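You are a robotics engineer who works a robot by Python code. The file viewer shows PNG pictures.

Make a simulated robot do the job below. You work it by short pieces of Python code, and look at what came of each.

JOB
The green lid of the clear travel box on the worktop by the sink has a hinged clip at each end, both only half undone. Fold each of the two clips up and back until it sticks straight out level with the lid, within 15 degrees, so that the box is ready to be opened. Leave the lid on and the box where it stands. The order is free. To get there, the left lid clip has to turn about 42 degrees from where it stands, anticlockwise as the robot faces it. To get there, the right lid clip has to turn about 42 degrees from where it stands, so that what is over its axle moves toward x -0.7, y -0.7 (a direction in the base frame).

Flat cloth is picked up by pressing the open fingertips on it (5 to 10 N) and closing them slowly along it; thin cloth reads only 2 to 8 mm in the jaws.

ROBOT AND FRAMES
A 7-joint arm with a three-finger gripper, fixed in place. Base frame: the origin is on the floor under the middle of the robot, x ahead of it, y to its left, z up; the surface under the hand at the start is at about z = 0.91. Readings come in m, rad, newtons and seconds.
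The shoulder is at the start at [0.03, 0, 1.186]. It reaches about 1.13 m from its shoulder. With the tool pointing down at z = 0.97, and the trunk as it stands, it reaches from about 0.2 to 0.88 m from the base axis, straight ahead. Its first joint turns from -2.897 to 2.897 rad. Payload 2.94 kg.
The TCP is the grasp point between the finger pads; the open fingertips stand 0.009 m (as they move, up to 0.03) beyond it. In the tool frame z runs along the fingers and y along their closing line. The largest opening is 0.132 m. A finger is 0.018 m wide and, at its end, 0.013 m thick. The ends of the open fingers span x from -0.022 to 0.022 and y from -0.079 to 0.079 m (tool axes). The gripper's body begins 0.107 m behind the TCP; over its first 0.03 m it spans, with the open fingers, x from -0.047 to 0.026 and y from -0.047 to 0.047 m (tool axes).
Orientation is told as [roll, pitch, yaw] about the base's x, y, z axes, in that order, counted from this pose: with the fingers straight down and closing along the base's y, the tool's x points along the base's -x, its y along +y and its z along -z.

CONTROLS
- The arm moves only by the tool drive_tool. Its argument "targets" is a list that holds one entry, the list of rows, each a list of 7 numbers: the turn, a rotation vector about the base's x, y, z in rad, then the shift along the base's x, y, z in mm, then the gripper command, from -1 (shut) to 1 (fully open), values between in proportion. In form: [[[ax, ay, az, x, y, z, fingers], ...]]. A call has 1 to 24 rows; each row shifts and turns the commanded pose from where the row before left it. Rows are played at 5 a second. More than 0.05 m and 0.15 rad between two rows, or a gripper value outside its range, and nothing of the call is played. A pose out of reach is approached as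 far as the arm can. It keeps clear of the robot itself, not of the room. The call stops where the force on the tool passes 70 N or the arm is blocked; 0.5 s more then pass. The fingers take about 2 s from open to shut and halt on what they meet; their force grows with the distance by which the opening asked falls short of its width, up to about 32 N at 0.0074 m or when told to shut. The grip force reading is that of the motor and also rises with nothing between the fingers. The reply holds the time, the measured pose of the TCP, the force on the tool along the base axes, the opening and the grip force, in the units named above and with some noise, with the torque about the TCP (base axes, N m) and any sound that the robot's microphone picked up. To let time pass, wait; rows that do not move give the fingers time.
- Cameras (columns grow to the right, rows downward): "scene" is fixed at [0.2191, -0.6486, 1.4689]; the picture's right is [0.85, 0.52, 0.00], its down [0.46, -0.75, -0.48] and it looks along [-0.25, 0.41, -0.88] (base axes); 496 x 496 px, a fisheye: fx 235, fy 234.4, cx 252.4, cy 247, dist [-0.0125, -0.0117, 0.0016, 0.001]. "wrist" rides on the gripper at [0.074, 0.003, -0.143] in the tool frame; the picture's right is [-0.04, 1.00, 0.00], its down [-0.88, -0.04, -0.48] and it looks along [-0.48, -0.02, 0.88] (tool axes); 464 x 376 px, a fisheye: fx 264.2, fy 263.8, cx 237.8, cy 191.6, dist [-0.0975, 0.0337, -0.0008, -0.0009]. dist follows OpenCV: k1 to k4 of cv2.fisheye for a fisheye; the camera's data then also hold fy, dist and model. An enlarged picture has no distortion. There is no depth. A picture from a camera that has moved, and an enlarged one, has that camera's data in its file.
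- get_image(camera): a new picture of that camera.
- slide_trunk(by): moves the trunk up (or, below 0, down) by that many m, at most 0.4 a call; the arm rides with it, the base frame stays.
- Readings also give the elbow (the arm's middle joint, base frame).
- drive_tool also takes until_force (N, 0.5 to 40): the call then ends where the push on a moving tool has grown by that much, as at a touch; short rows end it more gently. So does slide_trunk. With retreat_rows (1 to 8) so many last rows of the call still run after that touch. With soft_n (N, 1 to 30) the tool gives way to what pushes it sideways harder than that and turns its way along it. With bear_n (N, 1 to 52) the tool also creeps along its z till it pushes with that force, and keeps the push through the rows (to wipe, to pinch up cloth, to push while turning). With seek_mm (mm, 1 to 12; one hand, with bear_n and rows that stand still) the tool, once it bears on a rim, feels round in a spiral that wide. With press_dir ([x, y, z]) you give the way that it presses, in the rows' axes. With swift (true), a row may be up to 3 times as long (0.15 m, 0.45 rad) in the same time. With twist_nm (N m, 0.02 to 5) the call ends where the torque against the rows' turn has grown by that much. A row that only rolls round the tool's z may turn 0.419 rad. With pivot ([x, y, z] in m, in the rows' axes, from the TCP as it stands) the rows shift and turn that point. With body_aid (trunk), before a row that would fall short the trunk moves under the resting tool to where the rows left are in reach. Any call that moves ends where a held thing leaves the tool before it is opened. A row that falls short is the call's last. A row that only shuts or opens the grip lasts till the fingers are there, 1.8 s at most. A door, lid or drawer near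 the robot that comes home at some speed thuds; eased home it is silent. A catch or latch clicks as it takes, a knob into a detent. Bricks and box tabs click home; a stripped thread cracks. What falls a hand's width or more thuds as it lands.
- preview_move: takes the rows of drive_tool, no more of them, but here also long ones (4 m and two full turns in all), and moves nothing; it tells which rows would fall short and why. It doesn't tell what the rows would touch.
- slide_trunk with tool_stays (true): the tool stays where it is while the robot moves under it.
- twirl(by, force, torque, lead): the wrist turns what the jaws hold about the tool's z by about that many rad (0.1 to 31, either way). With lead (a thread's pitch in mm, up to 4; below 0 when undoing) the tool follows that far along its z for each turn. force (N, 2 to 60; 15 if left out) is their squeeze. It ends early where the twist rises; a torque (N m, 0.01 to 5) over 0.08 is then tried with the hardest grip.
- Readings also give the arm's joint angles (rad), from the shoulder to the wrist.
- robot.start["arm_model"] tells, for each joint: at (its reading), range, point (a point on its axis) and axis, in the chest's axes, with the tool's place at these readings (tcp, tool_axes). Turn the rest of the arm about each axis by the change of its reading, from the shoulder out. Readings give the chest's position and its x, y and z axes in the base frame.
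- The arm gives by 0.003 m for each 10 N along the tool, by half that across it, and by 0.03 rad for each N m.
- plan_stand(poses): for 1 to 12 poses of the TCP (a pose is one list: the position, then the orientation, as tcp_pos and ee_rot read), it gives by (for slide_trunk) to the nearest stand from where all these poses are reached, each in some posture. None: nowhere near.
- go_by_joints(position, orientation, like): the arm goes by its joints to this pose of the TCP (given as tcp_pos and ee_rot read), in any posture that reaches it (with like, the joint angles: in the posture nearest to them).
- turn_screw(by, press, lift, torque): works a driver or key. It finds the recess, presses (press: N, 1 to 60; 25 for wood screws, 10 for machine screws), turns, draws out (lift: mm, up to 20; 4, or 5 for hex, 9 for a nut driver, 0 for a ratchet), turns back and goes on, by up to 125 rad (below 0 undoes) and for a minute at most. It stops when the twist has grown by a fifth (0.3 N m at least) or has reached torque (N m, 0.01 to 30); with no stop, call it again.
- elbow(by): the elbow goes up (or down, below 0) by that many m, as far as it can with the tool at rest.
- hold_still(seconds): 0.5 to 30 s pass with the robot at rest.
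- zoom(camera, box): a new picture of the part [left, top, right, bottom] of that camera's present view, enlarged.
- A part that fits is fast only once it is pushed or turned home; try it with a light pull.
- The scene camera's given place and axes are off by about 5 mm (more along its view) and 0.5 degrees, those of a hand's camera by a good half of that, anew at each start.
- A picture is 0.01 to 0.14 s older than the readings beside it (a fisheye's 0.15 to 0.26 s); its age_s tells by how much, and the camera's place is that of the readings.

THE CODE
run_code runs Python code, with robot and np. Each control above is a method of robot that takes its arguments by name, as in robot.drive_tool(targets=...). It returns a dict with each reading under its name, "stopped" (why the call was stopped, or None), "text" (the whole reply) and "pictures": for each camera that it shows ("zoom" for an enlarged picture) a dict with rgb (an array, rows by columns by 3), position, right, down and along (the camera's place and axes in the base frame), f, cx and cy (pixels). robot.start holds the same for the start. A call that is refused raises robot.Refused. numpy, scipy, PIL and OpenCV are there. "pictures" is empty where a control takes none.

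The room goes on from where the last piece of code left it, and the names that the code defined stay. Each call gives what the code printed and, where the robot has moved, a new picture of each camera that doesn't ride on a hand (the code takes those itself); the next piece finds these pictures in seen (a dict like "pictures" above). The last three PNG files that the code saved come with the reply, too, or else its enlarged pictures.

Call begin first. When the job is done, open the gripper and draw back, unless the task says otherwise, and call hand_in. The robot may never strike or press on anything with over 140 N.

Request:
begin()

```text
The code runs in /workdir/runs/start0.
t: 0.0
tcp_pos: [0.3292, -0.416, 1.1982]
ee_rot: [0.003, 0.0, 0.001]
force: [0.4, 0.0, 0.0]
wrist_torque: [-0.01, 0.01, 0.0]
width: 0.132
grasp_force: 0.0
joint angles: [0.949, -0.045, 0.449, 1.588, 0.0, 1.15, -0.949]
elbow: [0.0983, -0.0932, 1.5987]
trunk travel left (down, up): [-0.25, 0.29]
chest position: [0.0038, -0.0019, 1.1866]
chest axes: [[1.0, 0.0, -0.0024], [0.0, 1.0, 0.0017], [0.0024, -0.0017, 1.0]]
at 0 s; pictures: scene
```

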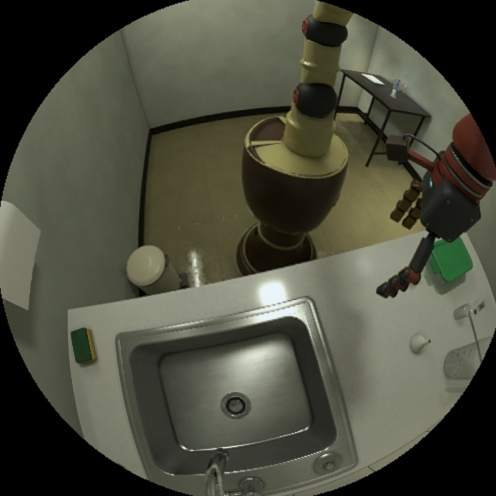

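```python
import numpy as np, cv2
from PIL import Image
print({k:v for k,v in robot.start.items() if k not in ('pictures',)})
r=robot.get_image(camera='wrist')
p=r['pictures']['wrist']
print({k:v for k,v in p.items() if k!='rgb'})
Image.fromarray(p['rgb']).resize((928,752),Image.LANCZOS).save('w0.png')
z=robot.zoom(camera='scene',box=[400,210,496,306])
Image.fromarray(z['pictures']['zoom']['rgb']).save('z0.png')
print({k:v for k,v in z['pictures']['zoom'].items() if k!='rgb'})
```

```text
{'stopped': None, 'text': 't: 0.0\ntcp_pos: [0.3292, -0.416, 1.1982]\nee_rot: [0.003, 0.0, 0.001]\nforce: [0.4, 0.0, 0.0]\nwrist_torque: [-0.01, 0.01, 0.0]\nwidth: 0.132\ngrasp_force: 0.0\njoint angles: [0.949, -0.045, 0.449, 1.588, 0.0, 1.15, -0.949]\nelbow: [0.0983, -0.0932, 1.5987]\ntrunk travel left (down, up): [-0.25, 0.29]\nchest position: [0.0038, -0.0019, 1.1866]\nchest axes: [[1.0, 0.0, -0.0024], [0.0, 1.0, 0.0017], [0.0024, -0.0017, 1.0]]', 't': 0.0, 'tcp_pos': [0.3292, -0.416, 1.1982], 'ee_rot': [0.003, 0.0, 0.001], 'force': [0.4, 0.0, 0.0], 'wrist_torque': [-0.01, 0.01, 0.0], 'width': 0.132, 'grasp_force': 0.0, 'joint angles': [0.949, -0.045, 0.449, 1.588, 0.0, 1.15, -0.949], 'elbow': [0.0983, -0.0932, 1.5987], 'trunk travel left (down, up)': [-0.25, 0.29], 'chest position': [0.0038, -0.0019, 1.1866], 'chest axes': [[1.0, 0.0, -0.0024], [0.0, 1.0, 0.0017], [0.0024, -0.0017, 1.0]], 'arm_model': {'at': [0.94963, -0.0459, 0.44855, 1.5879, 0.0007, 1.14965, -0.94998], 'range': [[-2.86234, 2.86234], [-1.46608, 2.05949], [-0.45379, 1.65806], [0.03491, 2.56563], [-2.86234, 2.86234], [-2.00713, 2.00713], [-3.00197, 3.00197]], 'point': [[0.0276, 0.0017, -0.1769], [0.0272, 0.002, 0.0011], [0.0207, 0.0107, 0.2245], [0.0935, -0.0913, 0.4142], [0.1736, -0.2032, 0.3987], [0.3231, -0.4119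, 0.2851], [0.3233, -0.412, 0.2151]], 'axis': [[0.0024, -0.0017, -1.0], [0.8132, 0.582, 0.0009], [0.8132, 0.582, 0.0009], [0.8132, 0.582, 0.0009], [0.5324, -0.7433, -0.405], [0.8134, 0.5817, 0.0016], [0.0037, -0.0024, -1.0]], 'slides': [False, False, False, False, False, False, False], 'tcp': [0.324, -0.4125, 0.0171], 'tool_axes': [[-1.0, 0.0, -0.0037], [0.0, 1.0, -0.0024], [0.0037, -0.0024, -1.0]]}}
{'position': array([ 0.2568, -0.4139,  1.3415]), 'right': array([0.044 , 0.9991, 0.0016]), 'down': array([ 0.8794, -0.0395,  0.4745]), 'along': array([ 0.4741, -0.0195, -0.8802]), 'f': 264.2, 'cx': 237.8, 'cy': 191.6, 'fy': 263.8, 'dist': array([-0.0975,  0.0337, -0.0008, -0.0009]), 'model': 'fisheye', 'age_s': 0.193}
{'position': array([ 0.2191, -0.6486,  1.4689]), 'right': array([0.8543, 0.5198, 0.    ]), 'down': array([ 0.4551, -0.7481, -0.4829]), 'along': array([-0.251 ,  0.4125, -0.8757]), 'f': 428.2, 'cx': -314.3, 'cy': 209.2, 'age_s': 0.228}
at 0 s; pictures: w0.png, z0.png
```

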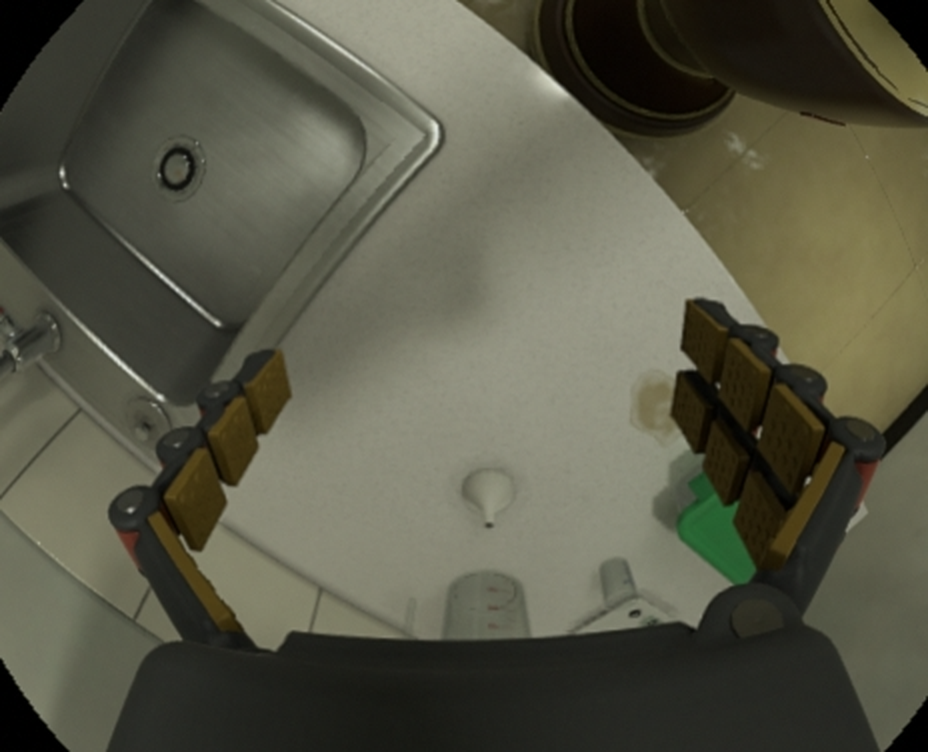

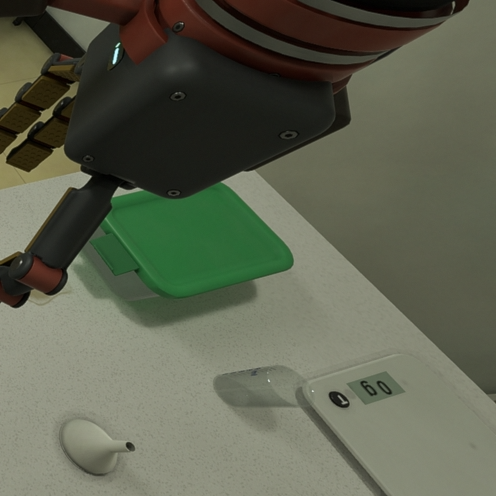

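```python
from scipy.spatial.transform import Rotation as R
def ray(p,u,v):
    f=p['f'];fy=p.get('fy',f)
    x=(u-p['cx'])/f;y=(v-p['cy'])/fy
    if p.get('model')=='fisheye':
        td=np.hypot(x,y);k=p['dist'];t=td
        for _ in range(30):
            t=t-(t*(1+k[0]*t**2+k[1]*t**4+k[2]*t**6+k[3]*t**8)-td)/(1+3*k[0]*t**2+5*k[1]*t**4+7*k[2]*t**6+9*k[3]*t**8)
        d=np.array([np.sin(t)*x/max(td,1e-9),np.sin(t)*y/max(td,1e-9),np.cos(t)])
    else:
        d=np.array([x,y,1.]);d/=np.linalg.norm(d)
    return np.array(p['position']), d[0]*np.array(p['right'])+d[1]*np.array(p['down'])+d[2]*np.array(p['along'])
def onz(p,u,v,z):
    o,d=ray(p,u,v);return o+d*(z-o[2])/d[2]
def proj(p,X):
    X=np.array(X)-np.array(p['position']);x=X@p['right'];y=X@p['down'];z=X@p['along']
    f=p['f'];fy=p.get('fy',f)
    if p.get('model')=='fisheye':
        r=np.hypot(x,y);t=np.arctan2(r,z);k=p['dist'];td=t*(1+k[0]*t**2+k[1]*t**4+k[2]*t**6+k[3]*t**8)
        return np.array([p['cx']+f*td*x/r,p['cy']+fy*td*y/r])
    return np.array([p['cx']+f*x/z,p['cy']+fy*y/z])
def tri(obs):
    A=np.zeros((3,3));b=np.zeros(3)
    rs=[ray(*o) for o in obs]
    for o,d in rs:
        M=np.eye(3)-np.outer(d,d);A+=M;b+=M@o
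    X=np.linalg.solve(A,b)
    return X,[np.linalg.norm((np.eye(3)-np.outer(d,d))@(X-o)) for o,d in rs]
pz=z['pictures']['zoom'];pw=p
for n,(u,v) in dict(c1=(170,295),c2=(293,264),c3=(218,183),clip=(115,255)).items():
    print(n,[onz(pz,u,v,zz).round(3) for zz in (0.95,0.97,0.99)])
print(tri([(pz,168,296),(pw,680/2,527/2)]))
print('funnel',onz(pz,85,447,0.91),onz(pw,244,244,0.91))
print('scale',onz(pz,300,390,0.92),onz(pz,400,352,0.92),onz(pz,400,496,0.92))
print('edge',onz(pz,0,190,0.91),onz(pz,255,170,0.91),onz(pz,496,400,0.91))
print('edge w',onz(pw,230,0,0.91),onz(pw,300,63,0.91),onz(pw,370,145,0.91))
```

```text
c1 [array([ 0.649, -0.195,  0.95 ]), array([ 0.633, -0.212,  0.97 ]), array([ 0.616, -0.23 ,  0.99 ])]
c2 [array([ 0.783, -0.065,  0.95 ]), array([ 0.761, -0.088,  0.97 ]), array([ 0.74, -0.11,  0.99])]
c3 [array([0.699, 0.029, 0.95 ]), array([0.681, 0.003, 0.97 ]), array([ 0.662, -0.024,  0.99 ])]
clip [array([ 0.585, -0.171,  0.95 ]), array([ 0.571, -0.189,  0.97 ]), array([ 0.557, -0.208,  0.99 ])]
(array([ 0.62513083, -0.22138511,  0.98073516]), [np.float64(0.002739386488275461), np.float64(0.0027393864882755865)])
funnel [ 0.60918976 -0.41321051  0.91      ] [ 0.61603344 -0.41589479  0.91      ]
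scale [ 0.81230937 -0.22032932  0.92      ] [ 0.92107688 -0.10320644  0.92      ] [ 0.89606676 -0.29222682  0.92      ]
edge [ 0.45184371 -0.10702148  0.91      ] [0.78583273 0.13922394 0.91      ] [ 1.02266303 -0.10408565  0.91      ]
edge w [ 0.13848246 -0.42055871  0.91      ] [ 0.25435694 -0.3111254   0.91      ] [ 0.39923462 -0.16634187  0.91      ]
at 0 s; pictures: none, as the robot has not moved
```

```python
R0=np.diag([-1.,1.,-1.])
last=dict(robot.start)
def Rof(rpy): return R.from_euler('xyz',rpy).as_matrix()@R0
def rpyof(M): return R.from_matrix(M@R0.T).as_euler('xyz')
cmd={'p':np.array(last['tcp_pos']),'R':Rof(last['ee_rot']),'g':1.0}
def rows_to(p,M,g,step=0.03,rstep=0.1,n=None,p0=None,M0=None):
    p0=cmd['p'] if p0 is None else p0; M0=cmd['R'] if M0 is None else M0
    dp=np.array(p)-p0; rv=R.from_matrix(M@M0.T).as_rotvec()
    if n is None: n=int(max(1,np.ceil(np.linalg.norm(dp)/step),np.ceil(np.linalg.norm(rv)/rstep)))
    return [[*map(float,rv/n),*map(float,dp/n*1000),float(g)] for _ in range(n)]
def show(r):
    print({k:r.get(k) for k in ('t','stopped','tcp_pos','ee_rot','force','wrist_torque','width','joint angles','elbow')})
    extra=[l for l in r['text'].split('\n') if not any(l.startswith(k) for k in ('t:','tcp_pos','ee_rot','force:','wrist_torque','width','grasp_force','joint angles','elbow','trunk travel','chest'))]
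    if extra: print(extra)
def move(p=None,M=None,g=None,step=0.03,rstep=0.1,quiet=False,**kw):
    global last
    p=cmd['p'] if p is None else np.array(p,float); M=cmd['R'] if M is None else M; g=cmd['g'] if g is None else g
    rows=rows_to(p,M,g,step,rstep)
    for i in range(0,len(rows),24):
        r=robot.drive_tool(targets=[rows[i:i+24]],**kw); last=r
        if r['stopped']: break
    cmd['g']=g
    if r['stopped']:
        cmd['p']=np.array(r['tcp_pos']);cmd['R']=Rof(r['ee_rot'])
    else:
        cmd['p']=p;cmd['R']=M
    if not quiet or r['stopped']: show(r)
    return r
def wrist(name=None):
    p=robot.get_image(camera='wrist')['pictures']['wrist']
    if name: Image.fromarray(p['rgb']).resize((928,752),Image.LANCZOS).save(name)
    return p
def zoom(cam,box,name=None,scale=2):
    p=robot.zoom(camera=cam,box=[int(b) for b in box])['pictures']['zoom']
    if name:
        im=Image.fromarray(p['rgb']); im.resize((im.width*scale,im.height*scale),Image.LANCZOS).save(name)
    return p
M1=Rof([0,0,-np.pi/4])
print(robot.preview_move(targets=[rows_to([0.57,-0.03,1.17],M1,1)])['text'])
r=move([0.57,-0.03,1.17],M1)
robot.hold_still(seconds=0.5)
w1=wrist('w1.png')
s1=zoom('scene',[415,220,496,301],'s1.png')
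```

```text
every row is in reach
{'t': 4.3, 'stopped': None, 'tcp_pos': [0.5678, -0.0301, 1.1728], 'ee_rot': [-0.004, -0.004, -0.787], 'force': [0.4, 0.4, 0.3], 'wrist_torque': [0.04, 0.0, 0.01], 'width': 0.132, 'joint angles': [0.054, 0.023, 0.457, 1.552, -0.005, 1.107, 0.735], 'elbow': [0.1765, -0.0051, 1.5884]}
["joints allow a turn about the tool's z of: [2.269, -3.665]"]
at 5 s; pictures: scene, w1.png, s1.png
```

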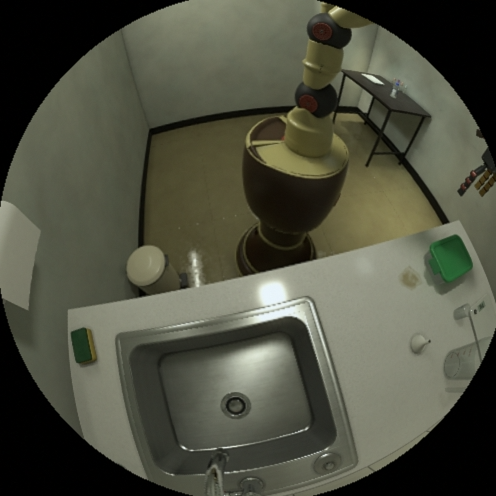

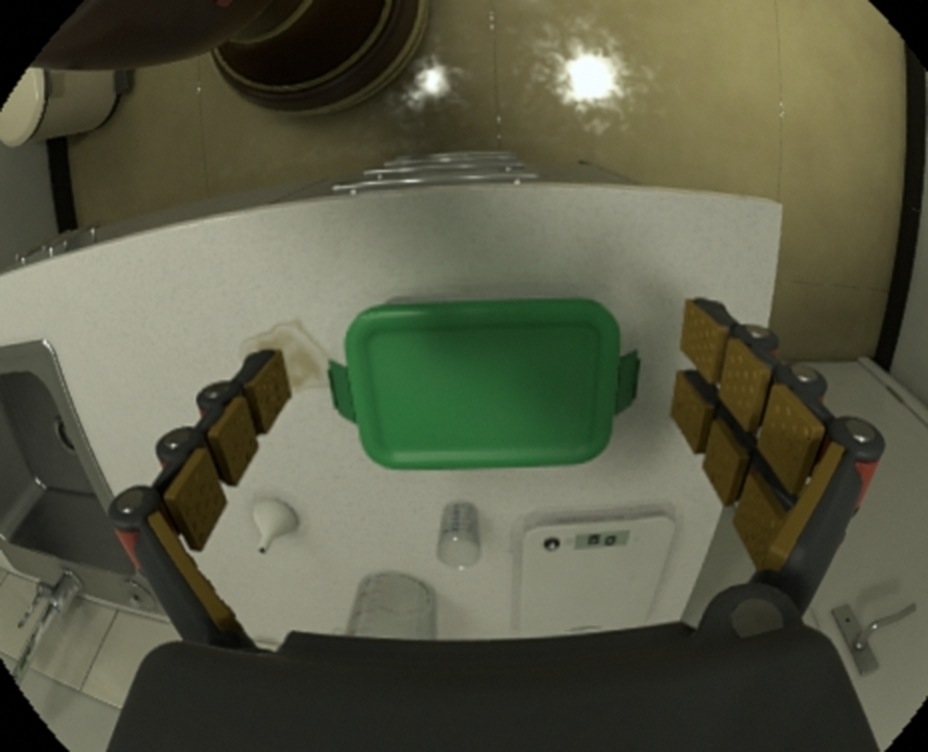

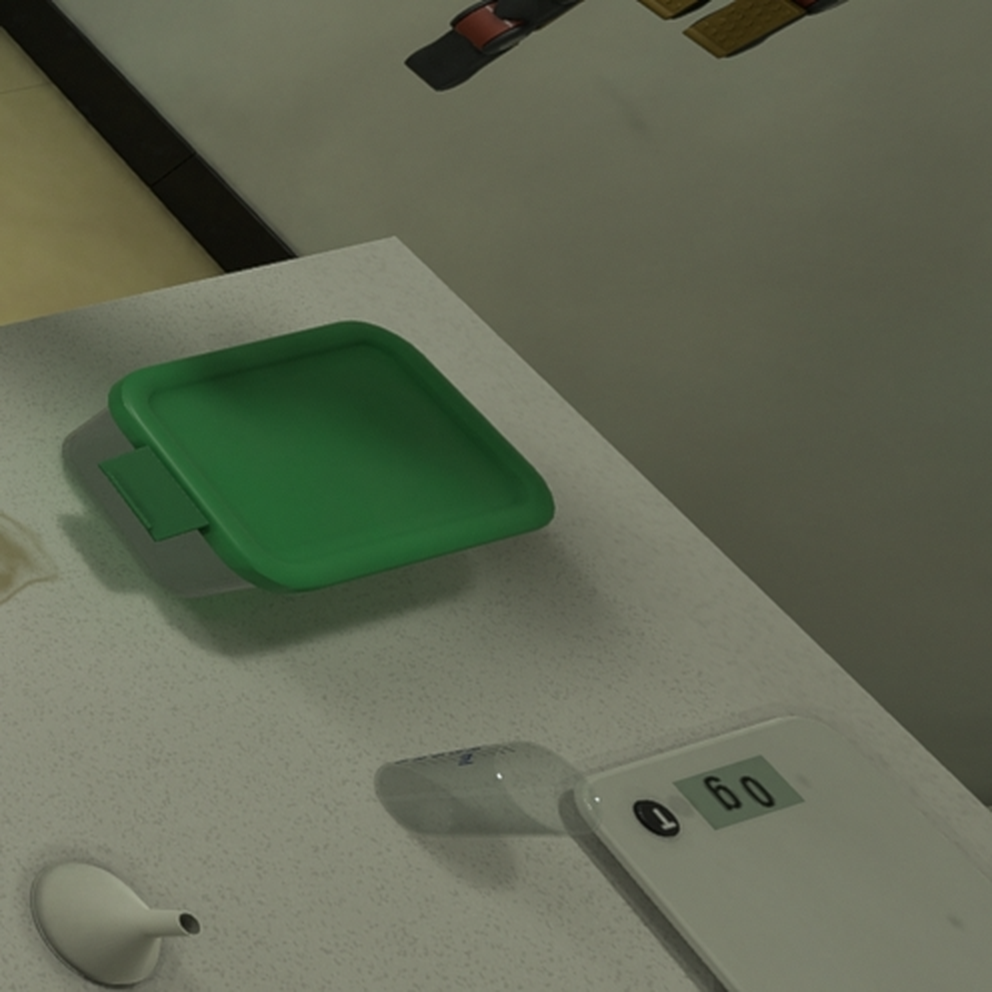

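```python
a1=zoom('wrist',[140,155,210,225],'a1.png')
b1=zoom('wrist',[275,155,345,225],'b1.png')
c1=zoom('wrist',[150,105,340,285],'c1.png')
print(a1['rgb'].shape,b1['rgb'].shape,c1['rgb'].shape)
```

```text
(464, 464, 3) (464, 464, 3) (464, 464, 3)
at 5 s; pictures: a1.png, b1.png, c1.png
```

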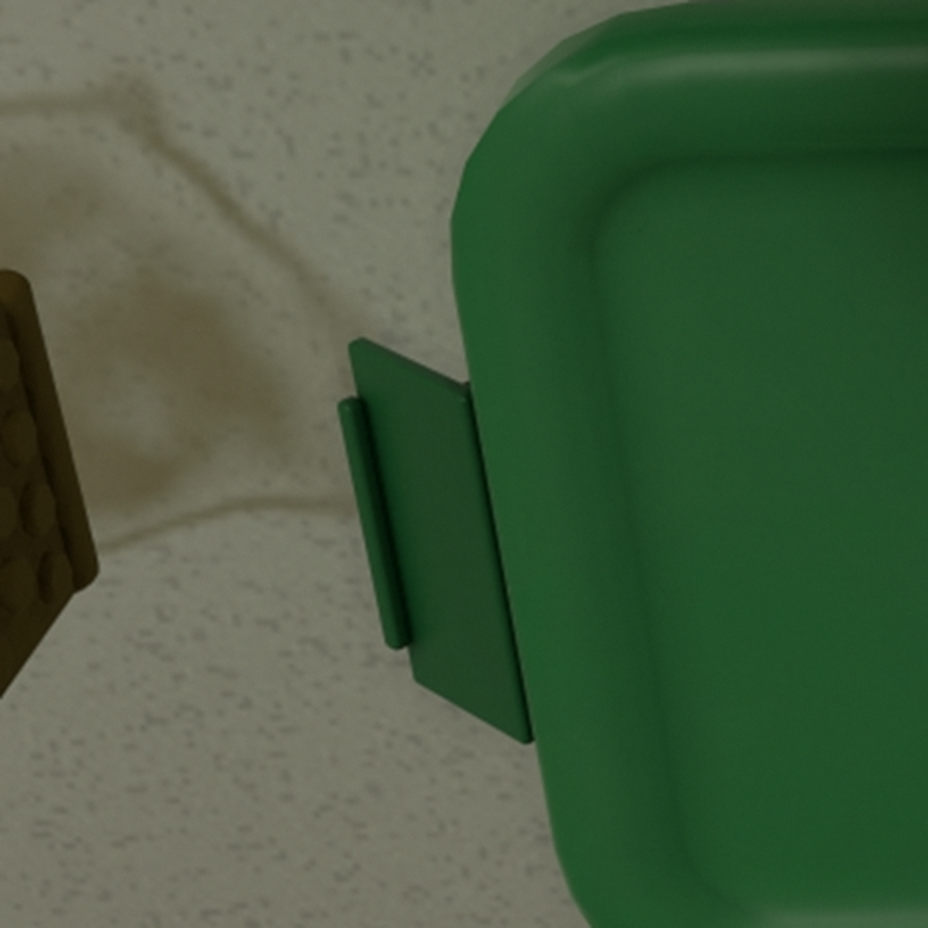

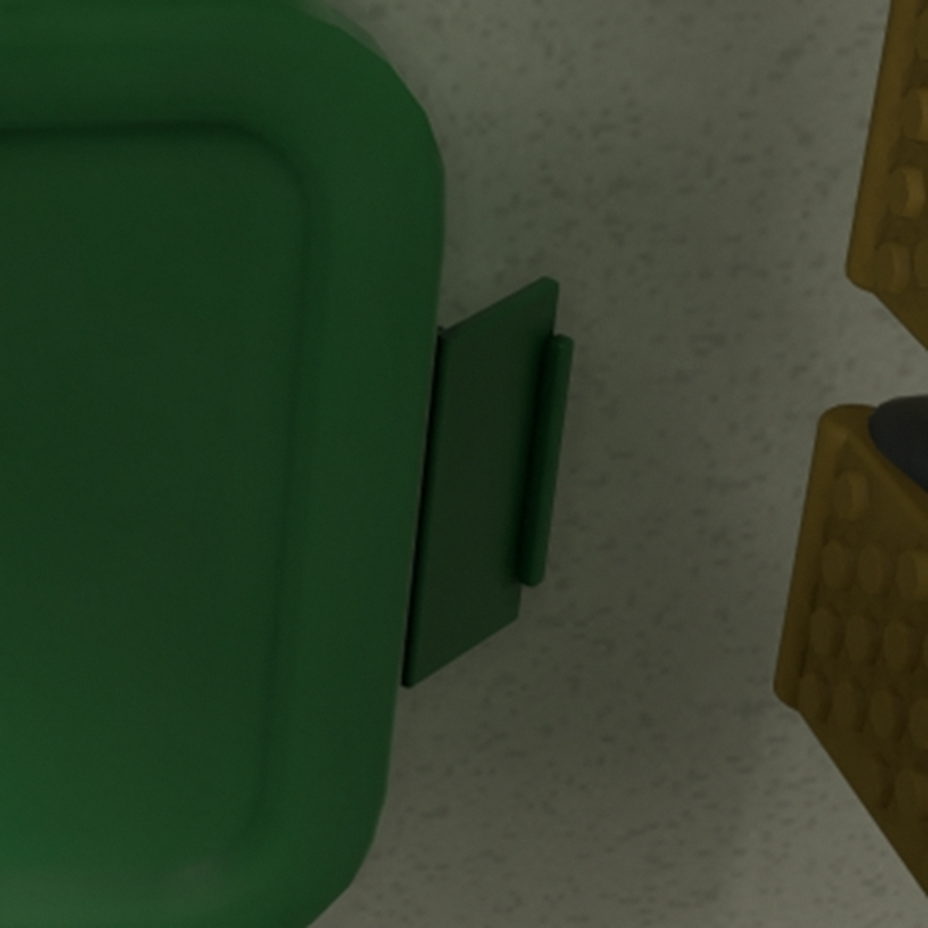

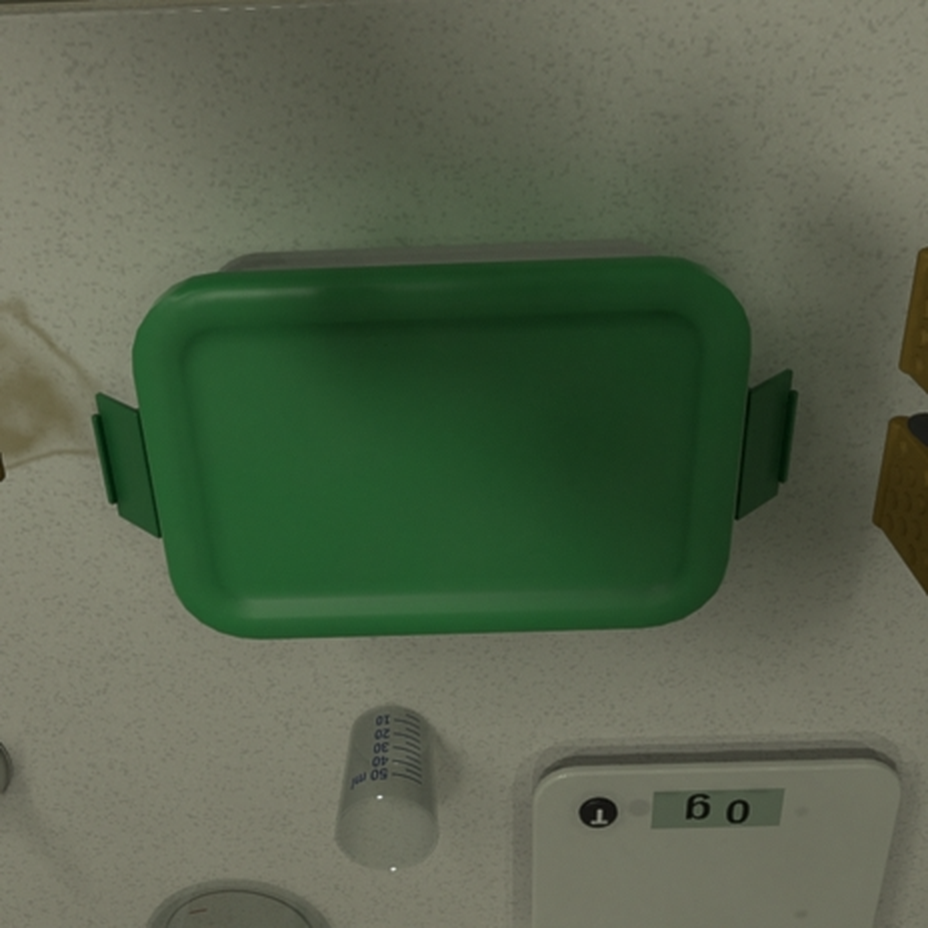

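```python
U=np.array([1,1,0])/np.sqrt(2);V=np.array([1,-1,0])/np.sqrt(2);Z=np.array([0,0,1.])
A0=[tri([(a1,362/2,338/2),(s1,98/2,464/2)]),tri([(a1,416/2,681/2),(s1,158/2,540/2)]),tri([(a1,467/2,388/2),(s1,148/2,447/2)]),tri([(a1,530/2,742/2),(s1,208/2,527/2)])]
for a in A0: print(a)
def zoom_at(X,half,name,scale=2):
    p=wrist(); c=proj(p,X)
    l=int(np.clip(round(c[0]-half),0,464-2*half));t=int(np.clip(round(c[1]-half),0,376-2*half))
    return zoom('wrist',[l,t,l+2*half,t+2*half],name,scale)
CA=np.mean([a[0] for a in A0],0)
CB=onz(b1,490/2,480/2,CA[2]);print(CA,CB)
move(np.array([0.57,-0.03,1.11])-0.13*U+0.02*V)
robot.hold_still(seconds=0.6)
w2=wrist('w2.png')
a2=zoom_at(CA,39,'a2.png')
```

```text
(array([ 0.55084879, -0.1767316 ,  0.96058342]), [np.float64(0.0034403737317299458), np.float64(0.0034403737317298755)])
(array([ 0.584333  , -0.21175257,  0.96287105]), [np.float64(0.0035906811474581777), np.float64(0.0035906811474581946)])
(array([ 0.56296279, -0.16488969,  0.97643198]), [np.float64(0.0028287948583241907), np.float64(0.002828794858324248)])
(array([ 0.597693  , -0.20045098,  0.97601229]), [np.float64(0.0036875526946915874), np.float64(0.0036875526946916573)])
[ 0.57395939 -0.18845621  0.96897468] [ 0.7340998  -0.03400363  0.96897468]
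{'t': 7.0, 'stopped': None, 'tcp_pos': [0.4908, -0.1362, 1.1113], 'ee_rot': [-0.004, -0.004, -0.787], 'force': [0.3, 0.5, -0.5], 'wrist_torque': [0.03, -0.01, 0.03], 'width': 0.132, 'joint angles': [0.288, -0.089, 0.55, 1.738, -0.005, 0.937, 0.503], 'elbow': [0.1451, -0.034, 1.5914]}
["joints allow a turn about the tool's z of: [2.443, -3.491]"]
at 8 s; pictures: scene, w2.png, a2.png
```

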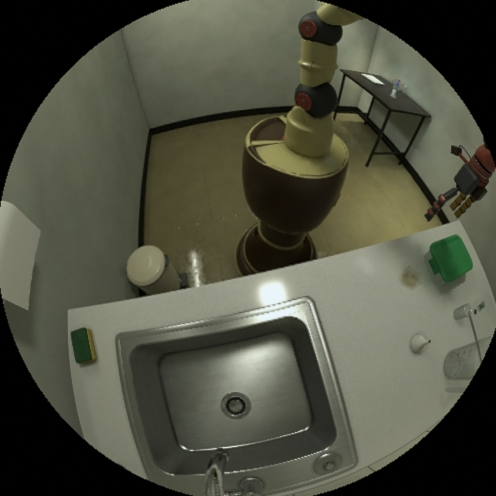

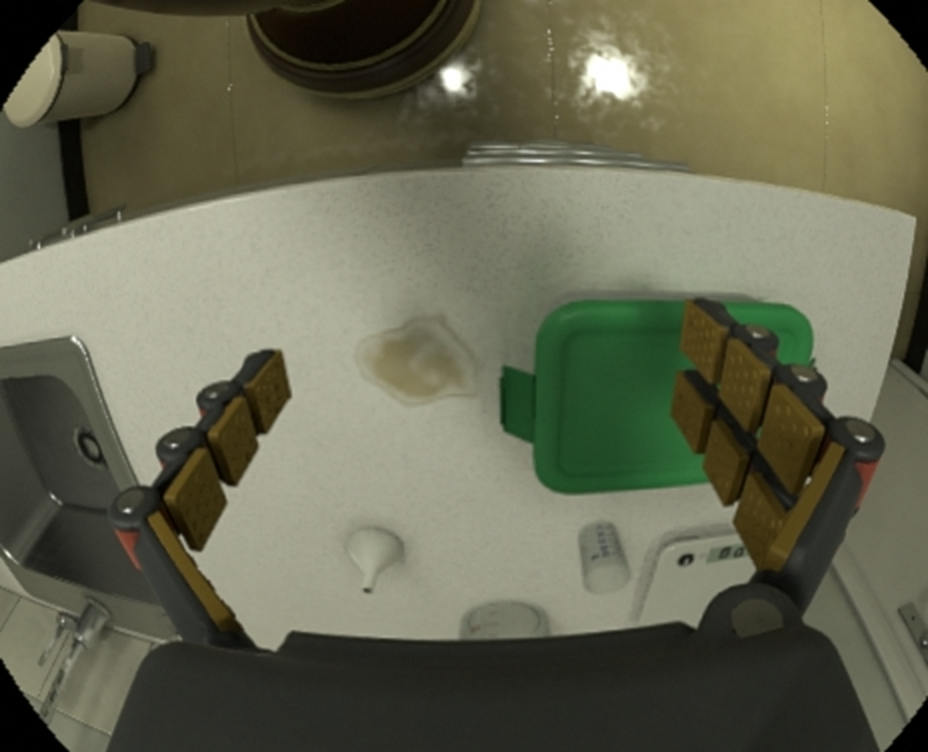

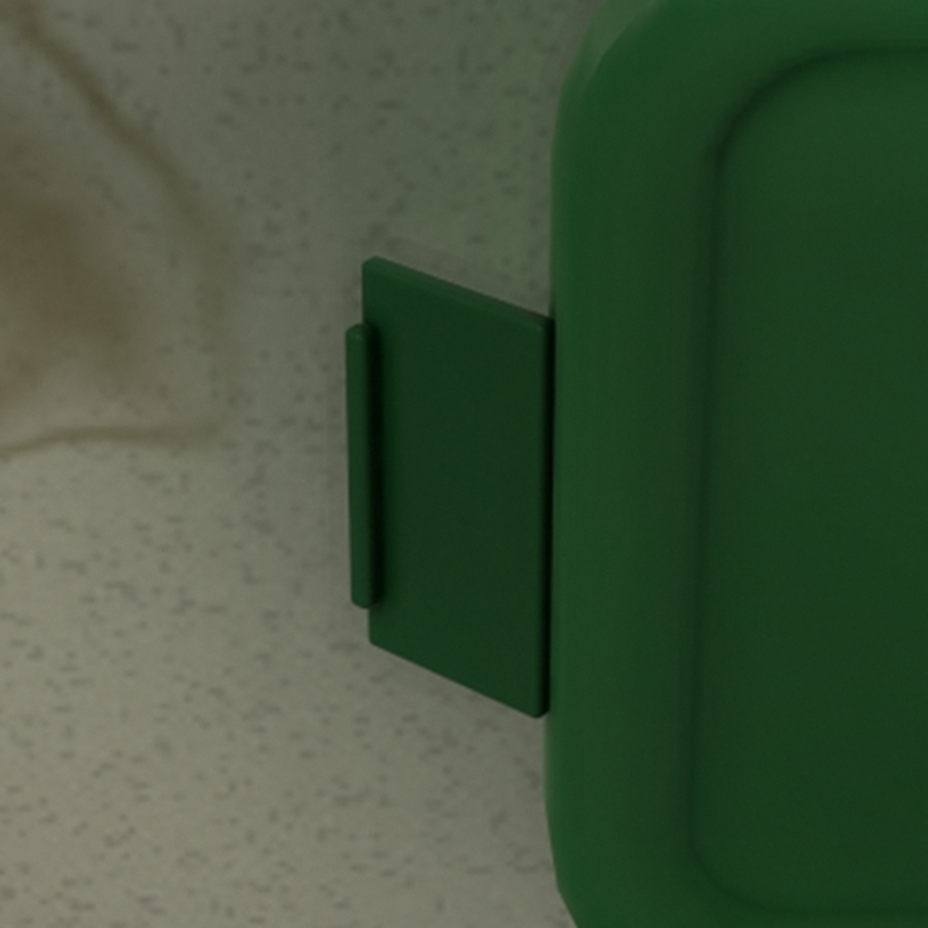

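```python
def uvz(X): return np.array([X@U,X@V,X[2]])
def xyz(u,v,z): return u*U+v*V+z*Z
def T(name,obs):
    X,e=tri([(p,u/2,v/2) for p,u,v in obs]); print(name,uvz(X).round(4),np.round(e,4)); return X
At1=T('tip near',[(a1,352,346),(a2,364,264)])
At2=T('tip far',[(a1,416,681),(a2,371,641)])
Ah1=T('root near',[(a1,463,397),(a2,541,326)])
Ah2=T('root far',[(a1,526,743),(a2,538,717)])
move(np.array([0.57,-0.03,1.11])+0.13*U+0.02*V)
robot.hold_still(seconds=0.6)
w3=wrist('w3.png')
b3=zoom_at(CB,39,'b3.png')
```

```text
tip near [0.2632 0.5203 0.958 ] [0. 0.]
tip far [0.263  0.5693 0.9589] [0.0001 0.0001]
root near [0.2811 0.5198 0.9746] [0.0001 0.0001]
root far [0.2811 0.5692 0.9752] [0.0002 0.0002]
{'t': 10.5, 'stopped': None, 'tcp_pos': [0.6738, 0.0481, 1.11], 'ee_rot': [-0.004, -0.004, -0.787], 'force': [0.1, -0.5, 1.0], 'wrist_torque': [-0.02, 0.0, 0.03], 'width': 0.132, 'joint angles': [-0.075, 0.316, 0.429, 1.3, -0.005, 1.091, 0.866], 'elbow': [0.2817, 0.0191, 1.5339]}
["joints allow a turn about the tool's z of: [2.094, -3.84]"]
at 11 s; pictures: scene, w3.png, b3.png
```

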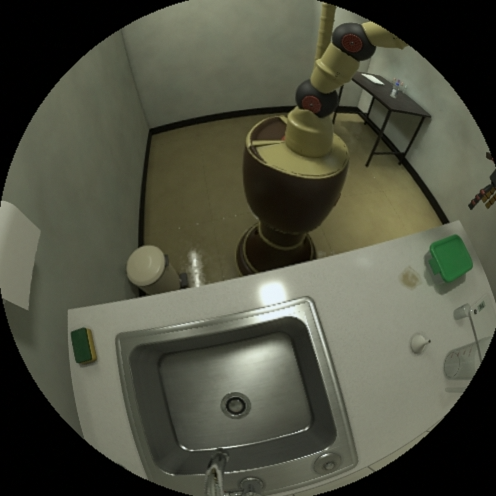

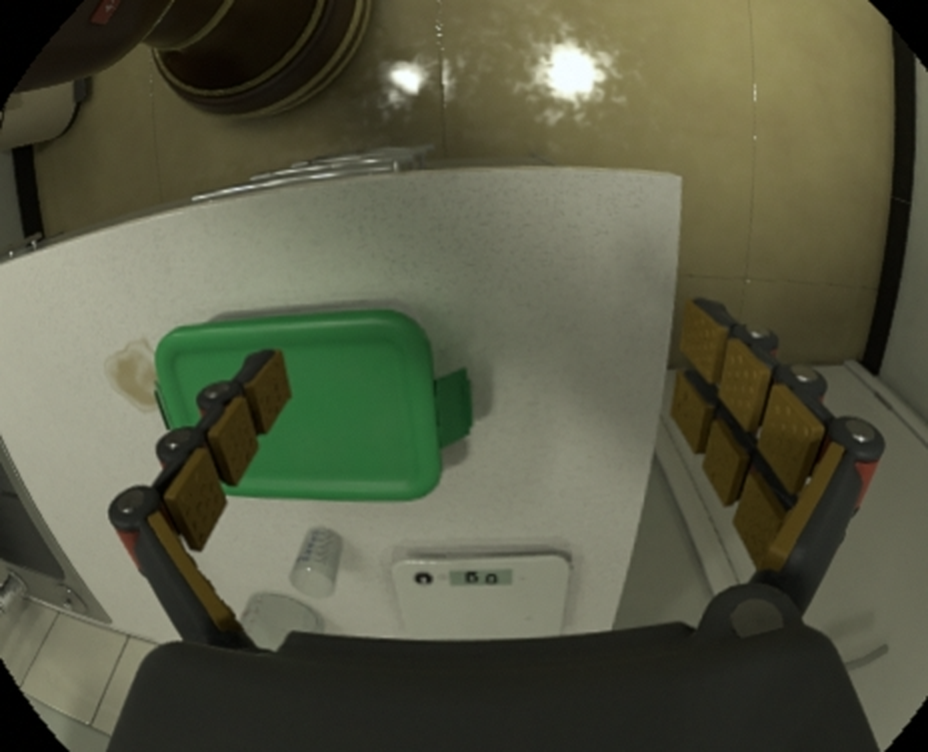

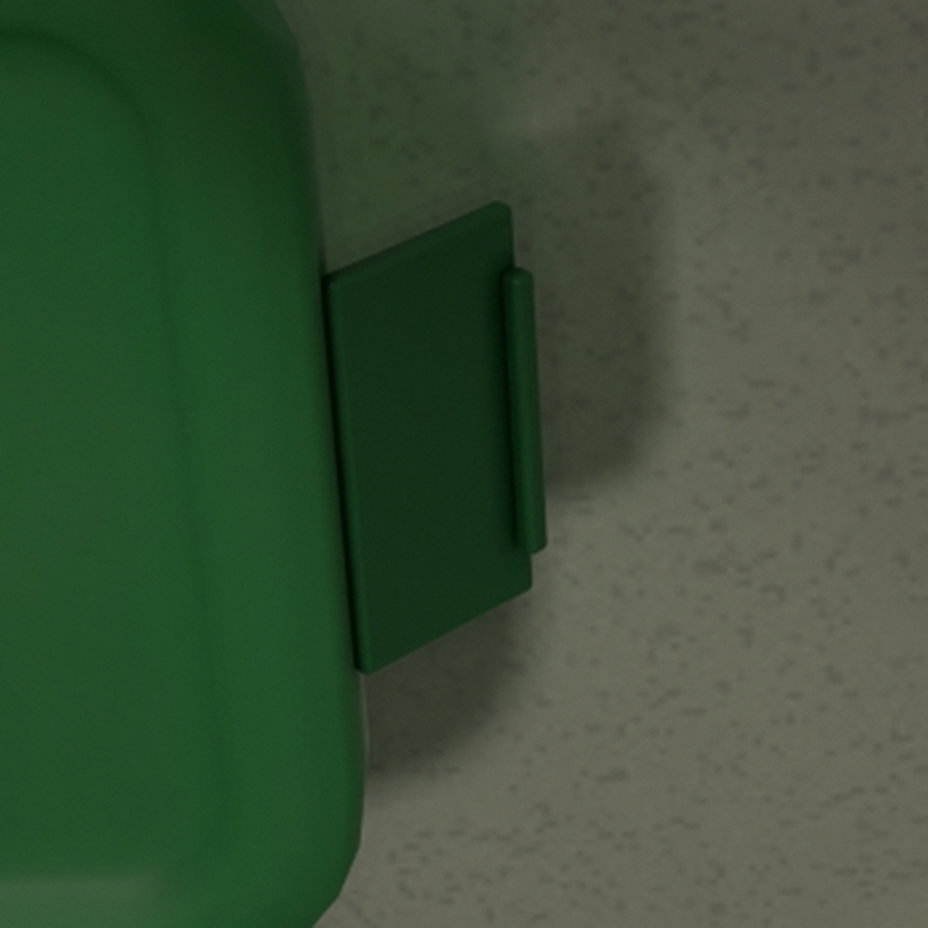

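```python
Bt1=T('tip near',[(b1,557,285),(b3,510,209)])
Bt2=T('tip far',[(b1,517,617),(b3,531,586)])
Bh1=T('root near',[(b1,447,337),(b3,337,287)])
Bh2=T('root far',[(b1,410,687),(b3,368,673)])
T('lipA near',[(a1,346,402),(a2,354,330)]);T('lipB near',[(b1,565,340),(b3,522,274)])
T('counter corner',[(w1,782,204),(w2,915,217),(w3,681,177)])
T('funnel tip',[(w1,261,549),(w2,367,590)])
T('scale button',[(w1,551,544),(w2,686,561),(w3,423,578)])
T('beaker top',[(w1,459,552),(w2,607,574),(w3,313,579)])
for uv in [(400,575),(380,600)]: print('jug',uvz(onz(w1,uv[0]/2,uv[1]/2,0.91)))
for uv in [(440,262),(440,636)]: print('lid edge',uvz(onz(c1,uv[0]/2,uv[1]/2,0.976)))
print('edge',uvz(onz(w2,200,86,0.91)),uvz(onz(w3,250,84,0.91)))
move(np.array([0.57,-0.03,1.11])-0.13*U+0.02*V,g=-1)
robot.hold_still(seconds=1)
w4=wrist('w4.png')
s4=zoom('scene',[405,140,496,231],'s4.png')
```

```text
tip near [0.5016 0.5167 0.9651] [0.0011 0.0011]
tip far [0.5016 0.5648 0.9654] [0.001 0.001]
root near [0.4842 0.5162 0.9807] [0.0004 0.0004]
root far [0.4839 0.565  0.981 ] [0.001 0.001]
lipA near [0.2619 0.5269 0.9605] [0.0001 0.0001]
lipB near [0.5026 0.5232 0.9677] [0.001 0.001]
counter corner [0.6522 0.4009 0.9123] [0.0007 0.0011 0.001 ]
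funnel tip [0.1399 0.7323 0.9661] [0.0006 0.0006]
scale button [0.446  0.7556 0.9315] [0.0008 0.002  0.0024]
beaker top [0.3517 0.7222 0.9658] [0.0028 0.0005 0.0023]
jug [0.27366756 0.82794523 0.91      ]
jug [0.23951648 0.88115128 0.91      ]
lid edge [0.38484619 0.47028182 0.976     ]
lid edge [0.37943104 0.61615038 0.976     ]
edge [0.20208096 0.39836944 0.91      ] [0.52757674 0.39780542 0.91      ]
{'t': 14.0, 'stopped': None, 'tcp_pos': [0.4877, -0.1347, 1.1108], 'ee_rot': [0.001, -0.002, -0.786], 'force': [-0.3, 0.1, -0.8], 'wrist_torque': [0.0, 0.0, 0.02], 'width': 0.0, 'joint angles': [0.288, -0.091, 0.548, 1.744, 0.002, 0.937, 0.497], 'elbow': [0.1404, -0.0355, 1.5938]}
["joints allow a turn about the tool's z of: [2.443, -3.491]"]
at 15 s; pictures: scene, w4.png, s4.png
```

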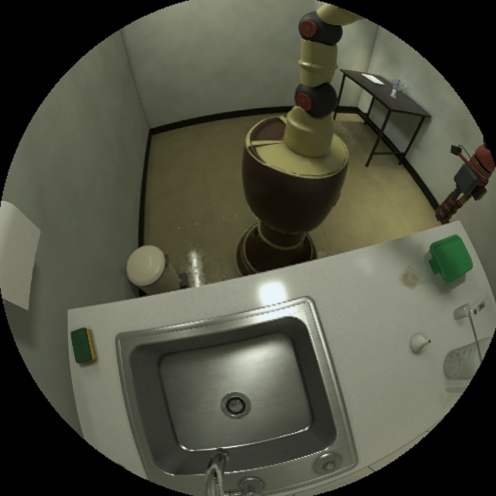

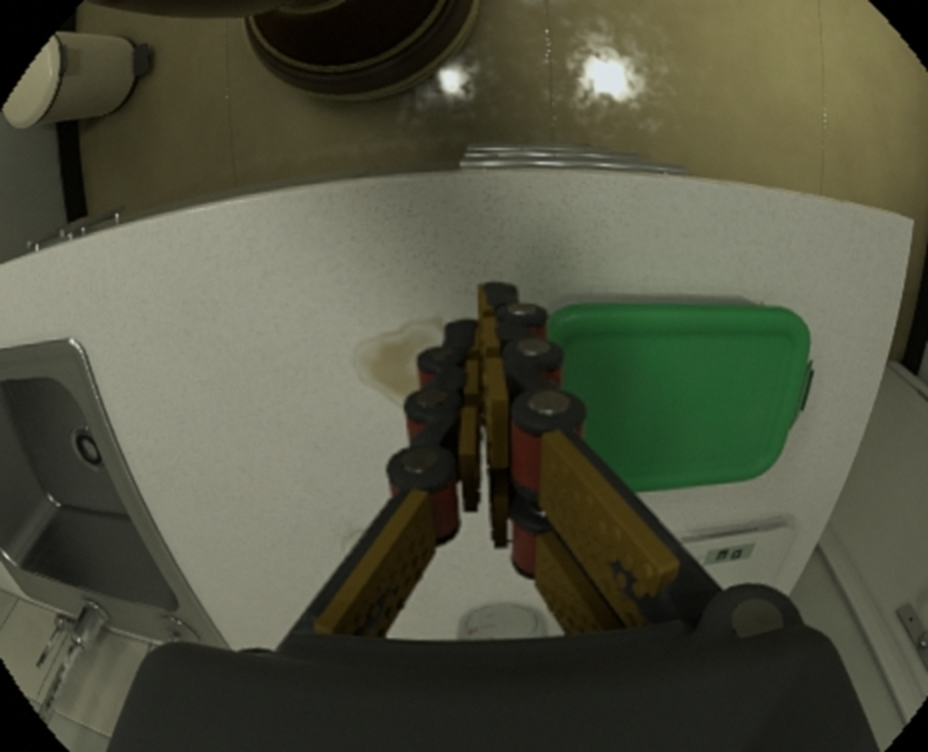

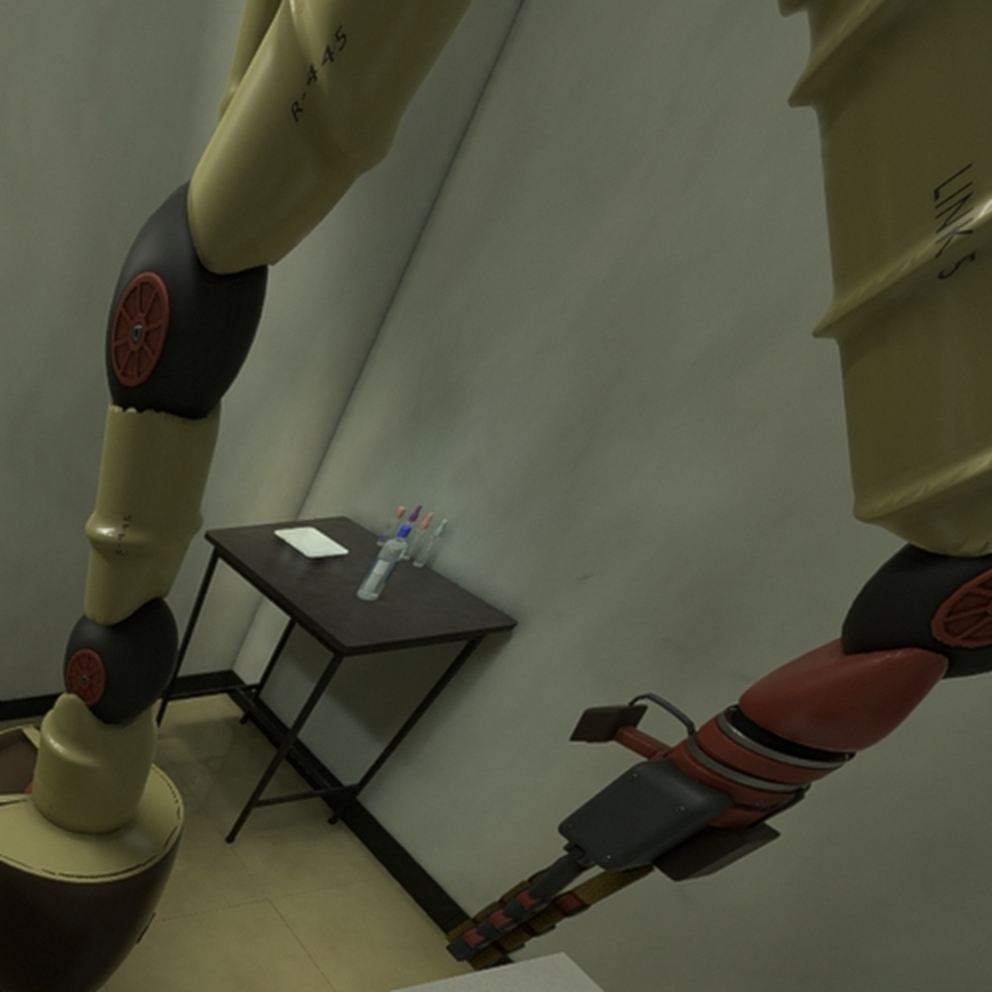

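```python
move(g=1); r=robot.hold_still(seconds=1.5); show(r)
f1=zoom('wrist',[40,160,180,300],'f1.png')
w5=wrist()
def tool_of(r): return np.array(r['tcp_pos']),Rof(r['ee_rot'])
def Mtool(zdir,ydir):
    zt=np.array(zdir,float);zt/=np.linalg.norm(zt);yt=np.array(ydir,float);yt-=zt*(yt@zt);yt/=np.linalg.norm(yt)
    return np.column_stack([np.cross(yt,zt),yt,zt])
print('wall',uvz(onz(w3,442,150,0)),uvz(onz(w3,447,50,0)))
def dirn(az,tilt): # az: 0 along +v, positive toward +u
    a=np.radians(az);t=np.radians(tilt);return (np.cos(a)*V+np.sin(a)*U)*np.cos(t)-Z*np.sin(t)
for name,u,azs in (('A',0.262,(0,45,90)),('B',0.503,(0,-20,-45,-90))):
    for az in azs:
        for ys in (1,-1):
            M=Mtool(dirn(az,8),ys*Z)
            P=xyz(u,0.54,1.02)
            ps=robot.plan_stand(poses=[[*map(float,P),*map(float,rpyof(M))]])
            print(name,az,ys,ps['text'][:200].replace('\n',' | '))
```

```text
{'t': 17.6, 'stopped': None, 'tcp_pos': [0.4905, -0.1341, 1.1114], 'ee_rot': [-0.006, 0.003, -0.785], 'force': [-0.1, -0.2, -0.9], 'wrist_torque': [0.03, 0.03, -0.03], 'width': 0.1321, 'joint angles': [0.284, -0.084, 0.545, 1.737, -0.002, 0.948, 0.501], 'elbow': [0.1421, -0.0308, 1.5919]}
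['mean force: [0.18, 0.31, 0.08]', "joints allow a turn about the tool's z of: [2.443, -3.491]"]
{'t': 19.1, 'stopped': None, 'tcp_pos': [0.4905, -0.1342, 1.1114], 'ee_rot': [-0.006, 0.003, -0.785], 'force': [0.0, 0.1, 0.1], 'wrist_torque': [0.0, 0.0, -0.02], 'width': 0.1321, 'joint angles': [0.284, -0.084, 0.545, 1.737, -0.002, 0.948, 0.501], 'elbow': [0.1421, -0.0308, 1.5919]}
['mean force: [-0.16, -0.08, -0.1]']
wall [1.85613403 0.79144204 0.        ] [1.8111397 0.1105332 0.       ]
A 0 1 by: 0.0
A 0 -1 by: 0.0
A 45 1 by: 0.0
A 45 -1 by: 0.0
A 90 1 by: 0.0
A 90 -1 by: 0.0
B 0 1 by: 0.0
B 0 -1 by: 0.0
B -20 1 by: 0.0
B -20 -1 by: 0.0
B -45 1 by: -0.1
B -45 -1 by: -0.1
B -90 1 by: None
B -90 -1 by: None
at 19 s; pictures: scene, f1.png
```

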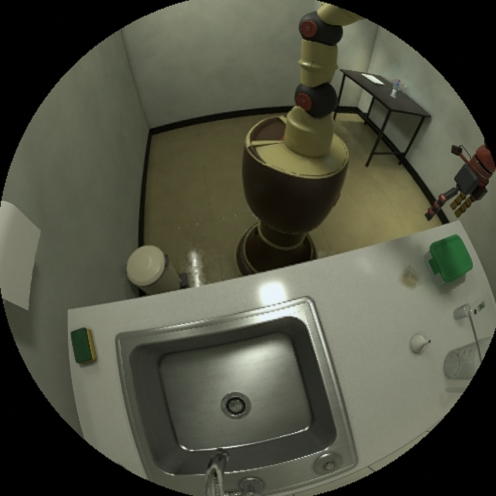

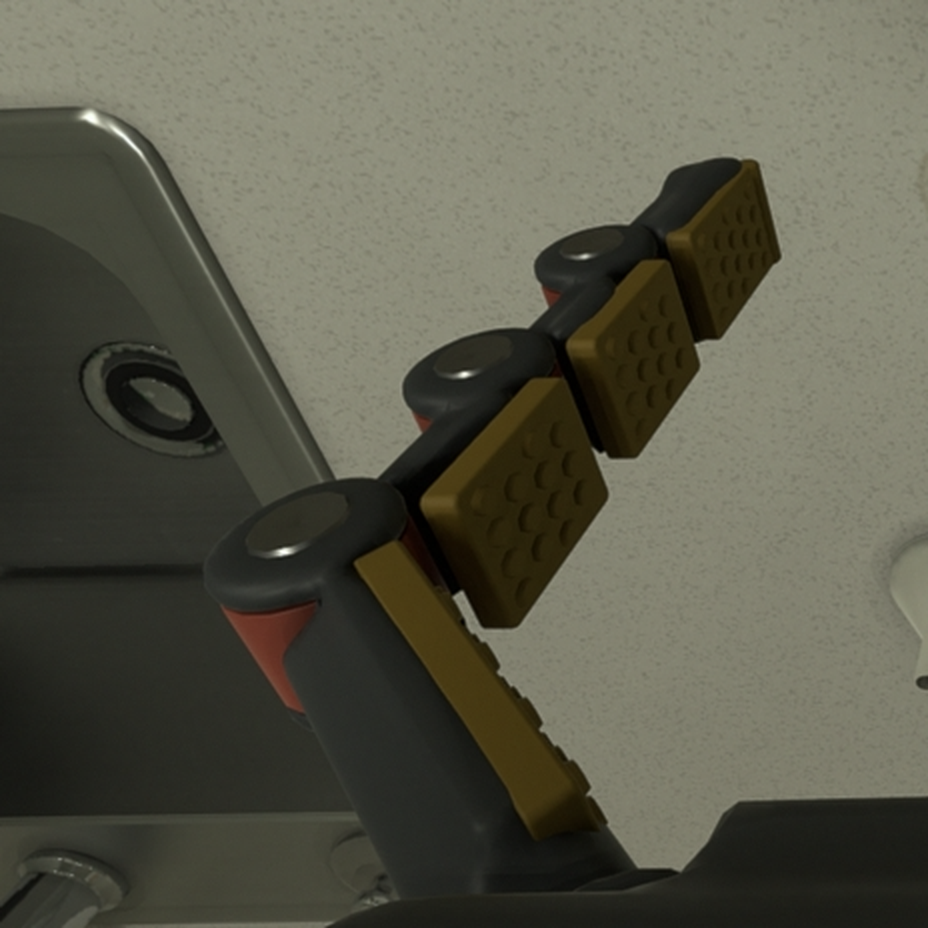

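```python
P,M=tool_of(r)
def intool(p,u,v,ax,val,P=P,M=M):
    o,d=ray(p,u/2,v/2);o=M.T@(o-P);d=M.T@d
    return (o+d*(val-o[ax])/d[ax]).round(4)
for n,(u,v) in dict(tipnear=(757,162),tipfar=(780,260),p1near=(690,232),p1far=(720,337),p2near=(667,262),p2far=(700,366),p2bn=(590,342),p2bf=(635,457),p3n=(560,379),p3f=(608,495),p3bn=(452,496),p3bf=(517,626)).items():
    print(n,intool(f1,u,v,1,-0.066),intool(f1,u,v,0,0.009 if 'n' in n[-4:] and 'far' not in n else -0.009))
for n,(u,v) in dict(k1=(535,265),k2=(403,385),k3=(205,570),back=(675,170)).items(): print(n,intool(f1,u,v,0,0.010))
for name,u,az,ys in (('A',0.262,90,1),('A',0.262,0,1),('B',0.503,0,1),('B',0.503,0,-1),('B',0.503,-20,1)):
    Mx=Mtool(dirn(az,8),ys*Z)
    Px=xyz(u,0.54,1.12)-0.06*dirn(az,0)
    print(name,az,ys,'camdir',uvz(Mx[:,0]).round(2),robot.preview_move(targets=[rows_to(Px,Mx,1,n=18)+rows_to(xyz(u,0.54,1.02),Mx,1,n=4,p0=Px,M0=Mx)])['text'])
print(robot.start['arm_model']['range'])
```

```text
tipnear [ 0.0069 -0.066   0.0089] [ 0.009  -0.0639  0.0042]
tipfar [-0.0111 -0.066   0.0083] [-0.009  -0.0643  0.0045]
p1near [ 0.0084 -0.066  -0.0174] [ 0.009  -0.0653 -0.0187]
p1far [-0.0091 -0.066  -0.0177] [-0.009  -0.0659 -0.0178]
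p2near [ 0.0081 -0.066  -0.0253] [ 0.009  -0.0651 -0.0269]
p2far [-0.0089 -0.066  -0.0252] [-0.009  -0.0661 -0.025 ]
p2bn [ 0.0093 -0.066  -0.0456] [ 0.009  -0.0663 -0.0451]
p2bf [-0.0081 -0.066  -0.0452] [-0.009  -0.0667 -0.0441]
p3n [ 0.0092 -0.066  -0.0525] [ 0.009  -0.0662 -0.0522]
p3f [-0.0079 -0.066  -0.0521] [-0.009  -0.0669 -0.0509]
p3bn [ 0.01   -0.066  -0.0716] [ 0.009  -0.0671 -0.0704]
p3bf [-0.0074 -0.066  -0.0714] [-0.009  -0.0673 -0.07  ]
k1 [ 0.01   -0.0816 -0.0281]
k2 [ 0.01   -0.0823 -0.0537]
k3 [ 0.01   -0.0825 -0.0798]
back [ 0.01   -0.075   0.0002]
A 90 1 camdir [-0. -1.  0.] every row is in reach
A 0 1 camdir [1. 0. 0.] every row is in reach
B 0 1 camdir [1. 0. 0.] would fall short: row 13, 14, 15, 16, 17, 18, 19, 20, 21, 22 (row 13: joint 3, 7 at its end (1 is at the shoulder); short by 0.014 m and 0.122 rad; another posture of the arm reaches the last pose; with body_aid the robot looks for a place from which the rows are in reach)
B 0 -1 camdir [-1. -0.  0.] every row is in reach
B -20 1 camdir [ 0.94  0.34 -0.  ] would fall short: row 12, 13, 14, 15, 16, 17, 18, 19, 20, 21, 22 (row 12: joint 3, 7 at its end (1 is at the shoulder); short by 0.004 m and 0.035 rad; another posture of the arm reaches the last pose; with body_aid the robot looks for a place from which the rows are in reach)
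[[-2.86234, 2.86234], [-1.46608, 2.05949], [-0.45379, 1.65806], [0.03491, 2.56563], [-2.86234, 2.86234], [-2.00713, 2.00713], [-3.00197, 3.00197]]
at 19 s; pictures: scene
```

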